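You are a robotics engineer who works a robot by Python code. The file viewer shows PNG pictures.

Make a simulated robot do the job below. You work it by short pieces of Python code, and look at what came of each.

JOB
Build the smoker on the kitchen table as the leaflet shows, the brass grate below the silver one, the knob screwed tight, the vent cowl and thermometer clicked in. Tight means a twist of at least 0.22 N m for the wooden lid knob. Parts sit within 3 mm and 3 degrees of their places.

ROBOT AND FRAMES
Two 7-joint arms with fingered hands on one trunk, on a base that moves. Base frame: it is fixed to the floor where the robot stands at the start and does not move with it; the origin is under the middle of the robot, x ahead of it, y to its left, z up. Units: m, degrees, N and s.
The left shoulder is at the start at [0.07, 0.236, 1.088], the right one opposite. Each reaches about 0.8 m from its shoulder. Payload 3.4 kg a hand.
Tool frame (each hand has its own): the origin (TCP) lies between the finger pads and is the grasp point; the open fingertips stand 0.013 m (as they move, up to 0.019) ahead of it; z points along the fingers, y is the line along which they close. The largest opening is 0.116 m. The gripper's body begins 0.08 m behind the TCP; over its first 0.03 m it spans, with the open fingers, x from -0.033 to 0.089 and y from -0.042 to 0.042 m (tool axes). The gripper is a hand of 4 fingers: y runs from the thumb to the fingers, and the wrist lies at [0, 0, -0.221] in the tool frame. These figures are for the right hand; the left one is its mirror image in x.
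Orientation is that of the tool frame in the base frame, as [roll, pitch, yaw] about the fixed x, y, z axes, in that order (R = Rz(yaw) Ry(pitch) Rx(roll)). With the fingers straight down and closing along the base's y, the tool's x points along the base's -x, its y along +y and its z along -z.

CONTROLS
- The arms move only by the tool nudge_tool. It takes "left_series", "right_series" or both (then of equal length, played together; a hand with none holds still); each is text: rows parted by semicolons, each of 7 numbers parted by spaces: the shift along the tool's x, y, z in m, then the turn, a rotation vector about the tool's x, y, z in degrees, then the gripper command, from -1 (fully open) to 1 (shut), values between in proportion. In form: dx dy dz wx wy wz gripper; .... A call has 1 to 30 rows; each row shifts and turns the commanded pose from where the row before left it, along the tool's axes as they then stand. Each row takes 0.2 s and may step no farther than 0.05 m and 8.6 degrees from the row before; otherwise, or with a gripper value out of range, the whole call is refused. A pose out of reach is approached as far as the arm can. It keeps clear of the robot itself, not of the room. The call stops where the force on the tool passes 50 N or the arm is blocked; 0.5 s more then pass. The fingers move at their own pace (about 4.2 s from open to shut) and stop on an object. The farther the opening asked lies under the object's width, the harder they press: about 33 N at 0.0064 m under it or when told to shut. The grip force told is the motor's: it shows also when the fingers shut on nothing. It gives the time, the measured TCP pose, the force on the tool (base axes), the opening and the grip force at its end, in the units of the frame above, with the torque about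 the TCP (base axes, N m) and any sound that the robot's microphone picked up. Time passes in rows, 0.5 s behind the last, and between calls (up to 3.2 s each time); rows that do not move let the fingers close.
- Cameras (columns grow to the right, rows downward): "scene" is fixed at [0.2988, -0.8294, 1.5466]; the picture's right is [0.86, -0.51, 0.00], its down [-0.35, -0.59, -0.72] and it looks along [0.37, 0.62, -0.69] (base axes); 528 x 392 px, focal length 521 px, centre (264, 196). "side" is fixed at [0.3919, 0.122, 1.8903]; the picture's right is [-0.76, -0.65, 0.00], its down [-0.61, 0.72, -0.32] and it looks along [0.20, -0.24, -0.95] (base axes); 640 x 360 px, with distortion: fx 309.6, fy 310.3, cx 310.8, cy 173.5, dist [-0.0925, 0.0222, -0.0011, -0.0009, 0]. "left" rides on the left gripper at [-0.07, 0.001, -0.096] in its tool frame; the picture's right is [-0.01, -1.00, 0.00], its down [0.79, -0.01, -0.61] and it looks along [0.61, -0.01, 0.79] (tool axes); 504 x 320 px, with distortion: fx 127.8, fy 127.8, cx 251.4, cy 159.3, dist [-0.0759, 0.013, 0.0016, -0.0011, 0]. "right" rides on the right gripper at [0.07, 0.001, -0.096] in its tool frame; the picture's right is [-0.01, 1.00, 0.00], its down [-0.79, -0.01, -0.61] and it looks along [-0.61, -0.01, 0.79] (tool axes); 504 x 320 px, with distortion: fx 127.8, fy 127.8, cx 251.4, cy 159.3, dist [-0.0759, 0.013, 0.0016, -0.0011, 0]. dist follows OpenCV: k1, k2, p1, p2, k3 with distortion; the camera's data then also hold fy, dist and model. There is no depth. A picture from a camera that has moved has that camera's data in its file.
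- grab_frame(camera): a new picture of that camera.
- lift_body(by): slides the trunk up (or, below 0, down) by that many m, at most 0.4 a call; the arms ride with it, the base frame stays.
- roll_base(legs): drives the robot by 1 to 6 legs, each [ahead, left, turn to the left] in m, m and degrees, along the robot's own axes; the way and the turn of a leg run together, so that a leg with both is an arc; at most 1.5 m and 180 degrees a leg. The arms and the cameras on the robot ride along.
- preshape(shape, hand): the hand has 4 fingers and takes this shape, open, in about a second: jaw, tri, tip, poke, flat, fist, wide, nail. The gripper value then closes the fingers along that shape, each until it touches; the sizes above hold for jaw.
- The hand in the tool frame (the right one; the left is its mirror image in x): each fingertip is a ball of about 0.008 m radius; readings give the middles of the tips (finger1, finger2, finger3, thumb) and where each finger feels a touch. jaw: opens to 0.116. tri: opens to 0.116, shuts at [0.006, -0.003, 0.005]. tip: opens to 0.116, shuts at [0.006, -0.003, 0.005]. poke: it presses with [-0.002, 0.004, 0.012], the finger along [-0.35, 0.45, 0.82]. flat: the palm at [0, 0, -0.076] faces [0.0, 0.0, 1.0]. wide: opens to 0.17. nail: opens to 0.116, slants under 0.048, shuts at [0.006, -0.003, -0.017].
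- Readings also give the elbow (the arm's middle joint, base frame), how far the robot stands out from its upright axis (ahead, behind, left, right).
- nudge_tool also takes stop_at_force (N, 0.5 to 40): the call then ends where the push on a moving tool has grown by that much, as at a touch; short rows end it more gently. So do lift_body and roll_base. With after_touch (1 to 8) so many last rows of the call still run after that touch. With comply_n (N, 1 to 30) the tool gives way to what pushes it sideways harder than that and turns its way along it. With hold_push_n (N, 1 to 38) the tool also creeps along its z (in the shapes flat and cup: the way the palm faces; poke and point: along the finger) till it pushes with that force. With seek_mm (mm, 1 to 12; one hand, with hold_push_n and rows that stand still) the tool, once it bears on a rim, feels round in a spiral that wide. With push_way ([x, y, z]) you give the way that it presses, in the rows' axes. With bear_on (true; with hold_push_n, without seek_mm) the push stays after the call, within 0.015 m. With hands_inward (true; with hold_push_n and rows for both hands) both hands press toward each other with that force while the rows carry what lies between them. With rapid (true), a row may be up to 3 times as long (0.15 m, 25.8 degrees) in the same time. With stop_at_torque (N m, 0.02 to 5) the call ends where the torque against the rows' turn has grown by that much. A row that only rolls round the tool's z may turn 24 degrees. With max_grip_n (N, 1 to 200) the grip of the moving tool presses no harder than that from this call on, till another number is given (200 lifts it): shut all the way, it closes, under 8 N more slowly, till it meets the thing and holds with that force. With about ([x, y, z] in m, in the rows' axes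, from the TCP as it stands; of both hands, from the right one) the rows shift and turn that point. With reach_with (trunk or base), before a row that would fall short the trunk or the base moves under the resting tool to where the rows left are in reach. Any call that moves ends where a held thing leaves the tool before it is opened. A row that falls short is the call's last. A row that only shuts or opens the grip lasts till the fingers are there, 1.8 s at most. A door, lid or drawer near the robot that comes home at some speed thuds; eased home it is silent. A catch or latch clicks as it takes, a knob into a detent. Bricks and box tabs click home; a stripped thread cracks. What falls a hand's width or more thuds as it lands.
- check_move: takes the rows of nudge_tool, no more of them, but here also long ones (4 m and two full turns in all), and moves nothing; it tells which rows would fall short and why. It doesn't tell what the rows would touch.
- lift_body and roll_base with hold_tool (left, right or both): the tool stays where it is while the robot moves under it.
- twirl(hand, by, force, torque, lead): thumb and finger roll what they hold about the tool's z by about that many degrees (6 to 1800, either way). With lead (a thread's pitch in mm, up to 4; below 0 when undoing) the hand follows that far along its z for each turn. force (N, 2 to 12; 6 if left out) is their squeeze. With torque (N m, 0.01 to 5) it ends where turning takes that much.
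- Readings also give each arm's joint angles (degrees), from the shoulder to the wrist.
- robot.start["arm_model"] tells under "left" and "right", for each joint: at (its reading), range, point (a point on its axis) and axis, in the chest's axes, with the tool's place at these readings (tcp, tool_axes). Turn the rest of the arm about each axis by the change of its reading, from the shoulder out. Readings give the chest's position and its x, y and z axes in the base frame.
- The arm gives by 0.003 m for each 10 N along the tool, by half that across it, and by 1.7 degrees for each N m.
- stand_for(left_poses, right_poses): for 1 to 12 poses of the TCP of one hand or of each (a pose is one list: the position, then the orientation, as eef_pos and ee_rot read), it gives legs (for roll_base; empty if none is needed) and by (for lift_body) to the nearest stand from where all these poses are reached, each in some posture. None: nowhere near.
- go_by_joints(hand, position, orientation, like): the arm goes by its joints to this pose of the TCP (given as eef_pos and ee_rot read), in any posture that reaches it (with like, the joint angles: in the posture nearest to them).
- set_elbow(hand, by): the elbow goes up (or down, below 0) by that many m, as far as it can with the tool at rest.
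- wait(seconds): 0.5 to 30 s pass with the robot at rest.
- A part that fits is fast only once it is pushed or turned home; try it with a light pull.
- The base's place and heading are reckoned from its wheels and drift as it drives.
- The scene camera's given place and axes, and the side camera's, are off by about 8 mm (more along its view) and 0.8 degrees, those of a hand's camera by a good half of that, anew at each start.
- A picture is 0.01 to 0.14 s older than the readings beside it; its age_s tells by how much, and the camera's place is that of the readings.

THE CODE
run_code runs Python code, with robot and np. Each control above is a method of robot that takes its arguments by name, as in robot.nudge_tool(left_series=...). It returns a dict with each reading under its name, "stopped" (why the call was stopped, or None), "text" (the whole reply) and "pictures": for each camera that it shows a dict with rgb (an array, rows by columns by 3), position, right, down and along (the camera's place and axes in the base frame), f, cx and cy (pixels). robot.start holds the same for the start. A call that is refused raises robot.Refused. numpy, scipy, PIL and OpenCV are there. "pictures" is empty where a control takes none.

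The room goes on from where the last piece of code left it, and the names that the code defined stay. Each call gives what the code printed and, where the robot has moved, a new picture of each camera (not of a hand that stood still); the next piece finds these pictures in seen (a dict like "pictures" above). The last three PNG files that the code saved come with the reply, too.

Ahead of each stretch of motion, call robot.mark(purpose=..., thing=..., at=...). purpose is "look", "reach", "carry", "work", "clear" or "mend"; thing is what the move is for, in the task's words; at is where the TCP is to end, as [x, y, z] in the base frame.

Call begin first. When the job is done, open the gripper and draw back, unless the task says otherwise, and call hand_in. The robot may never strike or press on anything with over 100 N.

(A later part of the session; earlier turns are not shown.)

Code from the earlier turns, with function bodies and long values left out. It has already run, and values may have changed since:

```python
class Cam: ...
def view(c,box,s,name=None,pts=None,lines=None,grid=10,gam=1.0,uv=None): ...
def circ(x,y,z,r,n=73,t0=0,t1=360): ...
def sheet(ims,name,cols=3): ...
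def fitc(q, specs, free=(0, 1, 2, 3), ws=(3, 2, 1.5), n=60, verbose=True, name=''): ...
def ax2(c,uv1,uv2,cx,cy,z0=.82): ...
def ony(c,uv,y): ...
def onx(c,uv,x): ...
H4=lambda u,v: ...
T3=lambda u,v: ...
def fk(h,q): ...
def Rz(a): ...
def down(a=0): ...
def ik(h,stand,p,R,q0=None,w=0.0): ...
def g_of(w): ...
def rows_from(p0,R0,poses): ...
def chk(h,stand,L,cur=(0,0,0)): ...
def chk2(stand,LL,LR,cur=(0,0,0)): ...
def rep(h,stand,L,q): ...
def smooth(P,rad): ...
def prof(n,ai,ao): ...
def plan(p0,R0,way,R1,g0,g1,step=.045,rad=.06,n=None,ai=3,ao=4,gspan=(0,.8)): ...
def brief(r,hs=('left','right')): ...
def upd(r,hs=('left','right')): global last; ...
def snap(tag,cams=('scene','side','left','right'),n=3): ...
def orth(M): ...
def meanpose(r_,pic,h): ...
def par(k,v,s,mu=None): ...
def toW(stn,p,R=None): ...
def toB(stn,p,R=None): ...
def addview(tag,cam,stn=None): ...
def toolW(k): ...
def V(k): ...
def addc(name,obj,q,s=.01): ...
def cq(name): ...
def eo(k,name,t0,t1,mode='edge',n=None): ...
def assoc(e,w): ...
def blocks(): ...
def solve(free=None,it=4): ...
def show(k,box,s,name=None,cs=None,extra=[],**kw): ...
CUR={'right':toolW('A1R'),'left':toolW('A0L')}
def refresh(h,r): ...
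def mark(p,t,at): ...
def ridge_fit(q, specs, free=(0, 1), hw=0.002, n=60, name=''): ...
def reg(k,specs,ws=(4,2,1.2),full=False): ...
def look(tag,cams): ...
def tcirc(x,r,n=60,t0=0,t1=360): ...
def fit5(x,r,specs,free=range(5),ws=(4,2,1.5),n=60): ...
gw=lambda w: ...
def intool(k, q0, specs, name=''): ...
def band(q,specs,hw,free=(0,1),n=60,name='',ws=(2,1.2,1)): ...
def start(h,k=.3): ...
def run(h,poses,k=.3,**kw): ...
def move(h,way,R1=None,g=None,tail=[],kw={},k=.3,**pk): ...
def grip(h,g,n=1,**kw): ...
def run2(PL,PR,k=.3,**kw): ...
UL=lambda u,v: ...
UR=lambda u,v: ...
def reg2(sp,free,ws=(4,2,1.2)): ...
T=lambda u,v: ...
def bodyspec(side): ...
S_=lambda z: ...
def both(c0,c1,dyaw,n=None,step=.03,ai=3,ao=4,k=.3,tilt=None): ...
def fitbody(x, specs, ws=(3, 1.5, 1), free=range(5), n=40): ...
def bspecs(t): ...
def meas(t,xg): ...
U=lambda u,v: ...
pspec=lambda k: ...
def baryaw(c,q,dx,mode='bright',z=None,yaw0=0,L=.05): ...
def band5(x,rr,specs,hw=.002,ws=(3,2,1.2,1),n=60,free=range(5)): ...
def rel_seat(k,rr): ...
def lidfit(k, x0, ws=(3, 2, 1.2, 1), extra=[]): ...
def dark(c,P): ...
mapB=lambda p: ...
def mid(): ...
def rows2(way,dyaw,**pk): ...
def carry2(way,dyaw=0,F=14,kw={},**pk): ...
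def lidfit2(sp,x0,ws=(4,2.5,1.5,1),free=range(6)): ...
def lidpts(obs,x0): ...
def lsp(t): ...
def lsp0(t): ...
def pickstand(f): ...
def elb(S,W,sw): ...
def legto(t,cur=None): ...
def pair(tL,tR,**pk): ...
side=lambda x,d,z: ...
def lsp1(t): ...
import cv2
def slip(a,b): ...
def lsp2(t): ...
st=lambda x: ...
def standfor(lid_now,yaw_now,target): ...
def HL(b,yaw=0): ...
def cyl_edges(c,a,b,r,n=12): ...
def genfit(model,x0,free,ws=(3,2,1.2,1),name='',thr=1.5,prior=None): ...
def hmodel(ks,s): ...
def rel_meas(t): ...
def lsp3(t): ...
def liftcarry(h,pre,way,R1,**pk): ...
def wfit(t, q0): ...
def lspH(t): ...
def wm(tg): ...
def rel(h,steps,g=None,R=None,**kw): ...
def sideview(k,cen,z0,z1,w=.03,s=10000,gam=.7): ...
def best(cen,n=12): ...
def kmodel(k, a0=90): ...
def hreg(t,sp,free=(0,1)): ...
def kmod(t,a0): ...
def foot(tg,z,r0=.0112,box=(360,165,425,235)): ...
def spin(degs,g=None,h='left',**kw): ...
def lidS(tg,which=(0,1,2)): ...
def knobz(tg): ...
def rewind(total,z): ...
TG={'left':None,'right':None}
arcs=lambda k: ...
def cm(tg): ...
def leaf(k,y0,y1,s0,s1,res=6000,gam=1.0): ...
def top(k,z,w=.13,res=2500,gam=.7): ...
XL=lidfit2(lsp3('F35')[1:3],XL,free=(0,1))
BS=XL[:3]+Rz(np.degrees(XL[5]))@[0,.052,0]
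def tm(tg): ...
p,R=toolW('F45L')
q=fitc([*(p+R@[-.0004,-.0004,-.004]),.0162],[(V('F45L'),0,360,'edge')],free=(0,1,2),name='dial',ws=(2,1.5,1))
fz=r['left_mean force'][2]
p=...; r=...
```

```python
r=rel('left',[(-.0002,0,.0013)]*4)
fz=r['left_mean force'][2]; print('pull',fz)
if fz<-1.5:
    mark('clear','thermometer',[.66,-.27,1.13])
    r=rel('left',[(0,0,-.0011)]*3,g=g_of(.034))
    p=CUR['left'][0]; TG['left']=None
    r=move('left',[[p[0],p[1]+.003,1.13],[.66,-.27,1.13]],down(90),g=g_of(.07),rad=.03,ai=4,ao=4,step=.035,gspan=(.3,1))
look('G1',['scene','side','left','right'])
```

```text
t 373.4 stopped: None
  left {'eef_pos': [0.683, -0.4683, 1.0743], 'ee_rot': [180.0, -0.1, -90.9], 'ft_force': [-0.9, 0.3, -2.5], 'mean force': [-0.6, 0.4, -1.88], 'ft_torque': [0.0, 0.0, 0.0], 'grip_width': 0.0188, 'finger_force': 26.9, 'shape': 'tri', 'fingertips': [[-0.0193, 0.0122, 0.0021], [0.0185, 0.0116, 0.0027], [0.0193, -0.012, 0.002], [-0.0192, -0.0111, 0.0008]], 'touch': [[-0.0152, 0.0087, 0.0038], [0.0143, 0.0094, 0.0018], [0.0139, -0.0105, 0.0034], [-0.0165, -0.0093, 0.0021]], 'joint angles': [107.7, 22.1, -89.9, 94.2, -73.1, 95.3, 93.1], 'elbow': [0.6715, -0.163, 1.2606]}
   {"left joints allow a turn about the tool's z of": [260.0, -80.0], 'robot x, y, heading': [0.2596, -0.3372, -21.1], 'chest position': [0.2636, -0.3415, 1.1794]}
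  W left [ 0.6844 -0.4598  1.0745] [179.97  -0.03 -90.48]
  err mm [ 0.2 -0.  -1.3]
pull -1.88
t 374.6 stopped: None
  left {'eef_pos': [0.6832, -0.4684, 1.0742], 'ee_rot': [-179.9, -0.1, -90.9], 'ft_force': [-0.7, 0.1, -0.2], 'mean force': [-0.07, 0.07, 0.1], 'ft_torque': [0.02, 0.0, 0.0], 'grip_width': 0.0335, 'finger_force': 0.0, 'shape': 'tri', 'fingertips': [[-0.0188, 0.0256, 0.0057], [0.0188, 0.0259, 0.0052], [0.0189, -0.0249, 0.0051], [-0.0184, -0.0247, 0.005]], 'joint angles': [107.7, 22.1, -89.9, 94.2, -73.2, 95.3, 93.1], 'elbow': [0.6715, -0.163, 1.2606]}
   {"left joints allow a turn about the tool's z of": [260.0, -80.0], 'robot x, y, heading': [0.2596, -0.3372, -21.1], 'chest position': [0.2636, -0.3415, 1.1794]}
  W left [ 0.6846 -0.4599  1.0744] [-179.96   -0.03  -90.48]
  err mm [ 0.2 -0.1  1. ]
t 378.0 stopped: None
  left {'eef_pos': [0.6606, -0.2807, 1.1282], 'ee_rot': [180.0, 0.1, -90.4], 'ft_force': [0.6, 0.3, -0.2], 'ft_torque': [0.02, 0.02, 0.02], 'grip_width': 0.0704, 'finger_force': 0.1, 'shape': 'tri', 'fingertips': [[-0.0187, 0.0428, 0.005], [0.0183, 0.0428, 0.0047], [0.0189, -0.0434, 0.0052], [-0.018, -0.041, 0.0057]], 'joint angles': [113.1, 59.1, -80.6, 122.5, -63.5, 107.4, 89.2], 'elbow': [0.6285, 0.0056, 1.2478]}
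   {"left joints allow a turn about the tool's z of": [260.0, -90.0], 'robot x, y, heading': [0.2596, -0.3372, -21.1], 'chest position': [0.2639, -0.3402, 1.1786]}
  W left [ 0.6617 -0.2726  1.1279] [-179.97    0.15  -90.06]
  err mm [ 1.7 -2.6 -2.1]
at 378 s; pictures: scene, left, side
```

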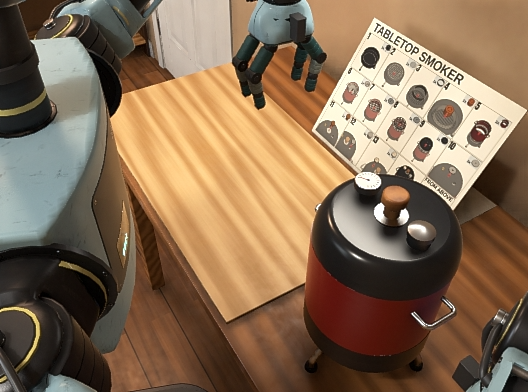

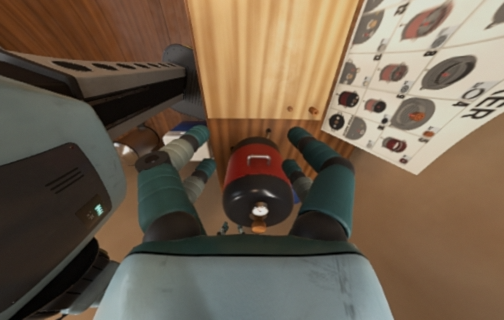

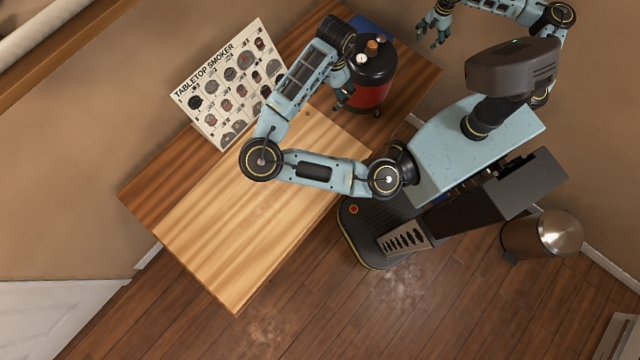

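```python
look('G2',['scene','side'])
def sh(a,b,bx,m=3):
    A,B=[np.float32(V(t).rgb).mean(-1) for t in(a,b)]
    T=cv2.resize(A[bx[1]:bx[3],bx[0]:bx[2]],None,fx=10,fy=10,interpolation=cv2.INTER_CUBIC); I=cv2.resize(B[bx[1]-m:bx[3]+m,bx[0]-m:bx[2]+m],None,fx=10,fy=10,interpolation=cv2.INTER_CUBIC)
    mm=cv2.matchTemplate(I,T,cv2.TM_CCOEFF_NORMED); j=np.unravel_index(mm.argmax(),mm.shape); return (j[1]/10-m).round(1),(j[0]/10-m).round(1),round(float(mm.max()),2)
for t in('G1S','G2S'):
    print(t,'px shift since before the lid: handle',sh('E5S',t,(408,298,460,334)),'foot1',sh('E5S',t,(302,352,322,376)),'foot2',sh('E5S',t,(406,356,426,376)),'seam',sh('E5S',t,(320,335,410,360)))
    cS=V(t); c_=fitc([.6844,-.565,1.078,.017],[(cS,-60,140,'edge')],free=(0,1),verbose=False); k_=fitc([*XL[:2],1.096,.016],[(cS,-50,110,'edge')],free=(0,1),verbose=False); w_=fitc([*XL[:2],1.0615,.0224],[(cS,120,320,'edge')],free=(0,1),verbose=False); d_=fitc([*BS[:2],1.078,.017],[(cS,0,360,'edge')],free=(0,1),verbose=False)
    print(' cowl',c_[:2],'knob',k_[:2],'washer',w_[:2],'dial',d_[:2],'lid yaw',round(float(np.degrees(np.arctan2(-(d_-c_)[0],(d_-c_)[1]))),2))
print('bowl',cq('bowl')[:2],'body',cq('body2')[:2])
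sheet([view(V('G2S'),(290,155,480,385),3.6,gam=.75,grid=0,lines=[circ(*cq('body2'),40,140,300)]),top('G2S',1.078,.11,3200)],'a.png',2)
```

```text
G1S px shift since before the lid: handle (np.float64(0.0), np.float64(0.1), 0.94) foot1 (np.float64(0.4), np.float64(0.3), 0.87) foot2 (np.float64(0.0), np.float64(0.1), 0.97) seam (np.float64(0.2), np.float64(0.0), 0.86)
 cowl [ 0.6856 -0.5637] knob [ 0.6855 -0.5124] washer [ 0.6853 -0.5123] dial [ 0.6864 -0.4602] lid yaw -0.41
G2S px shift since before the lid: handle (np.float64(0.0), np.float64(0.1), 0.94) foot1 (np.float64(0.4), np.float64(0.3), 0.87) foot2 (np.float64(0.0), np.float64(0.1), 0.97) seam (np.float64(0.2), np.float64(0.0), 0.86)
 cowl [ 0.6856 -0.5637] knob [ 0.6855 -0.5124] washer [ 0.6853 -0.5123] dial [ 0.6863 -0.4603] lid yaw -0.39
bowl [ 0.6853 -0.5119] body [ 0.6856 -0.5115]
at 378 s; pictures: a.png
```

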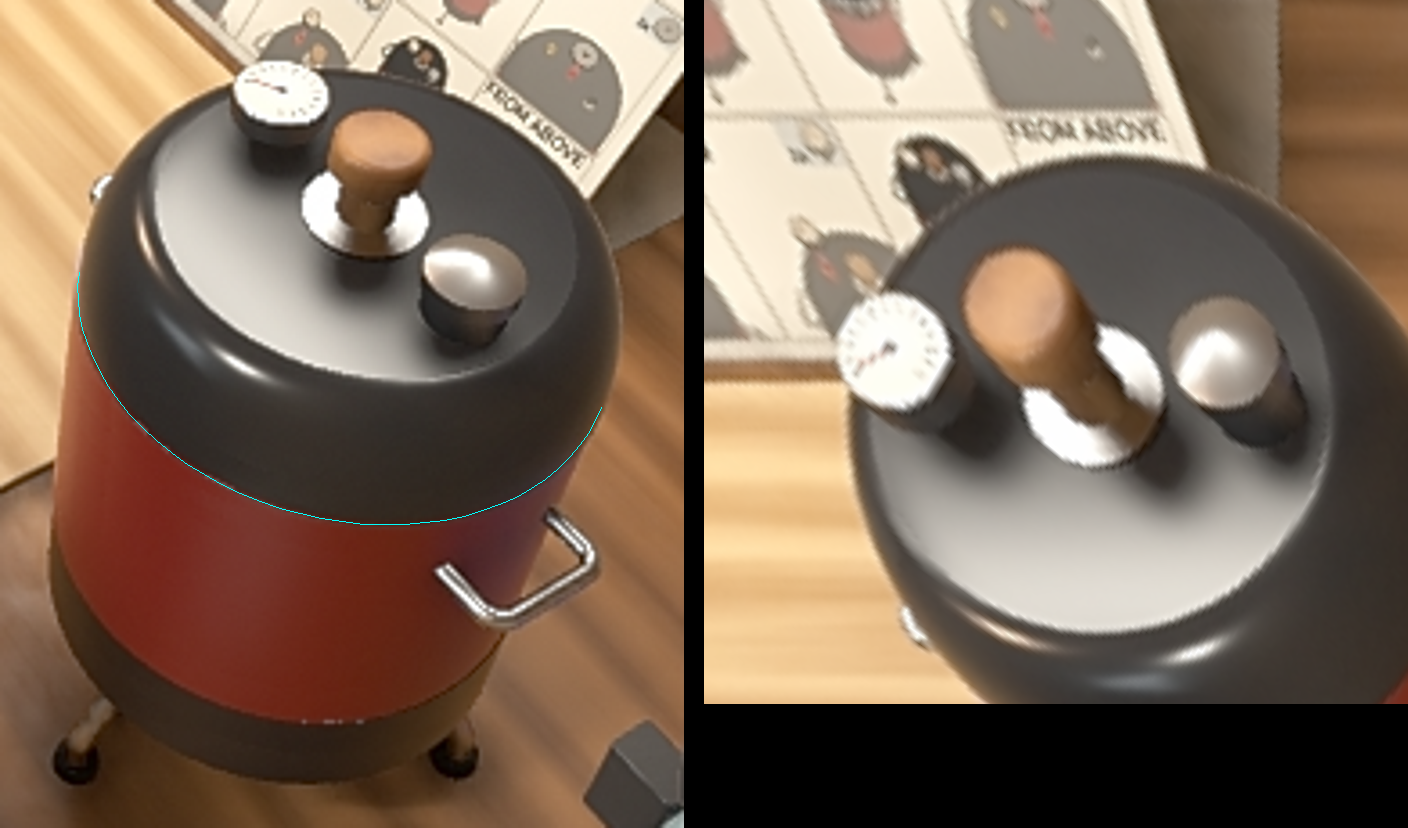

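Request:
hand_in()

```text
Handed in.
```

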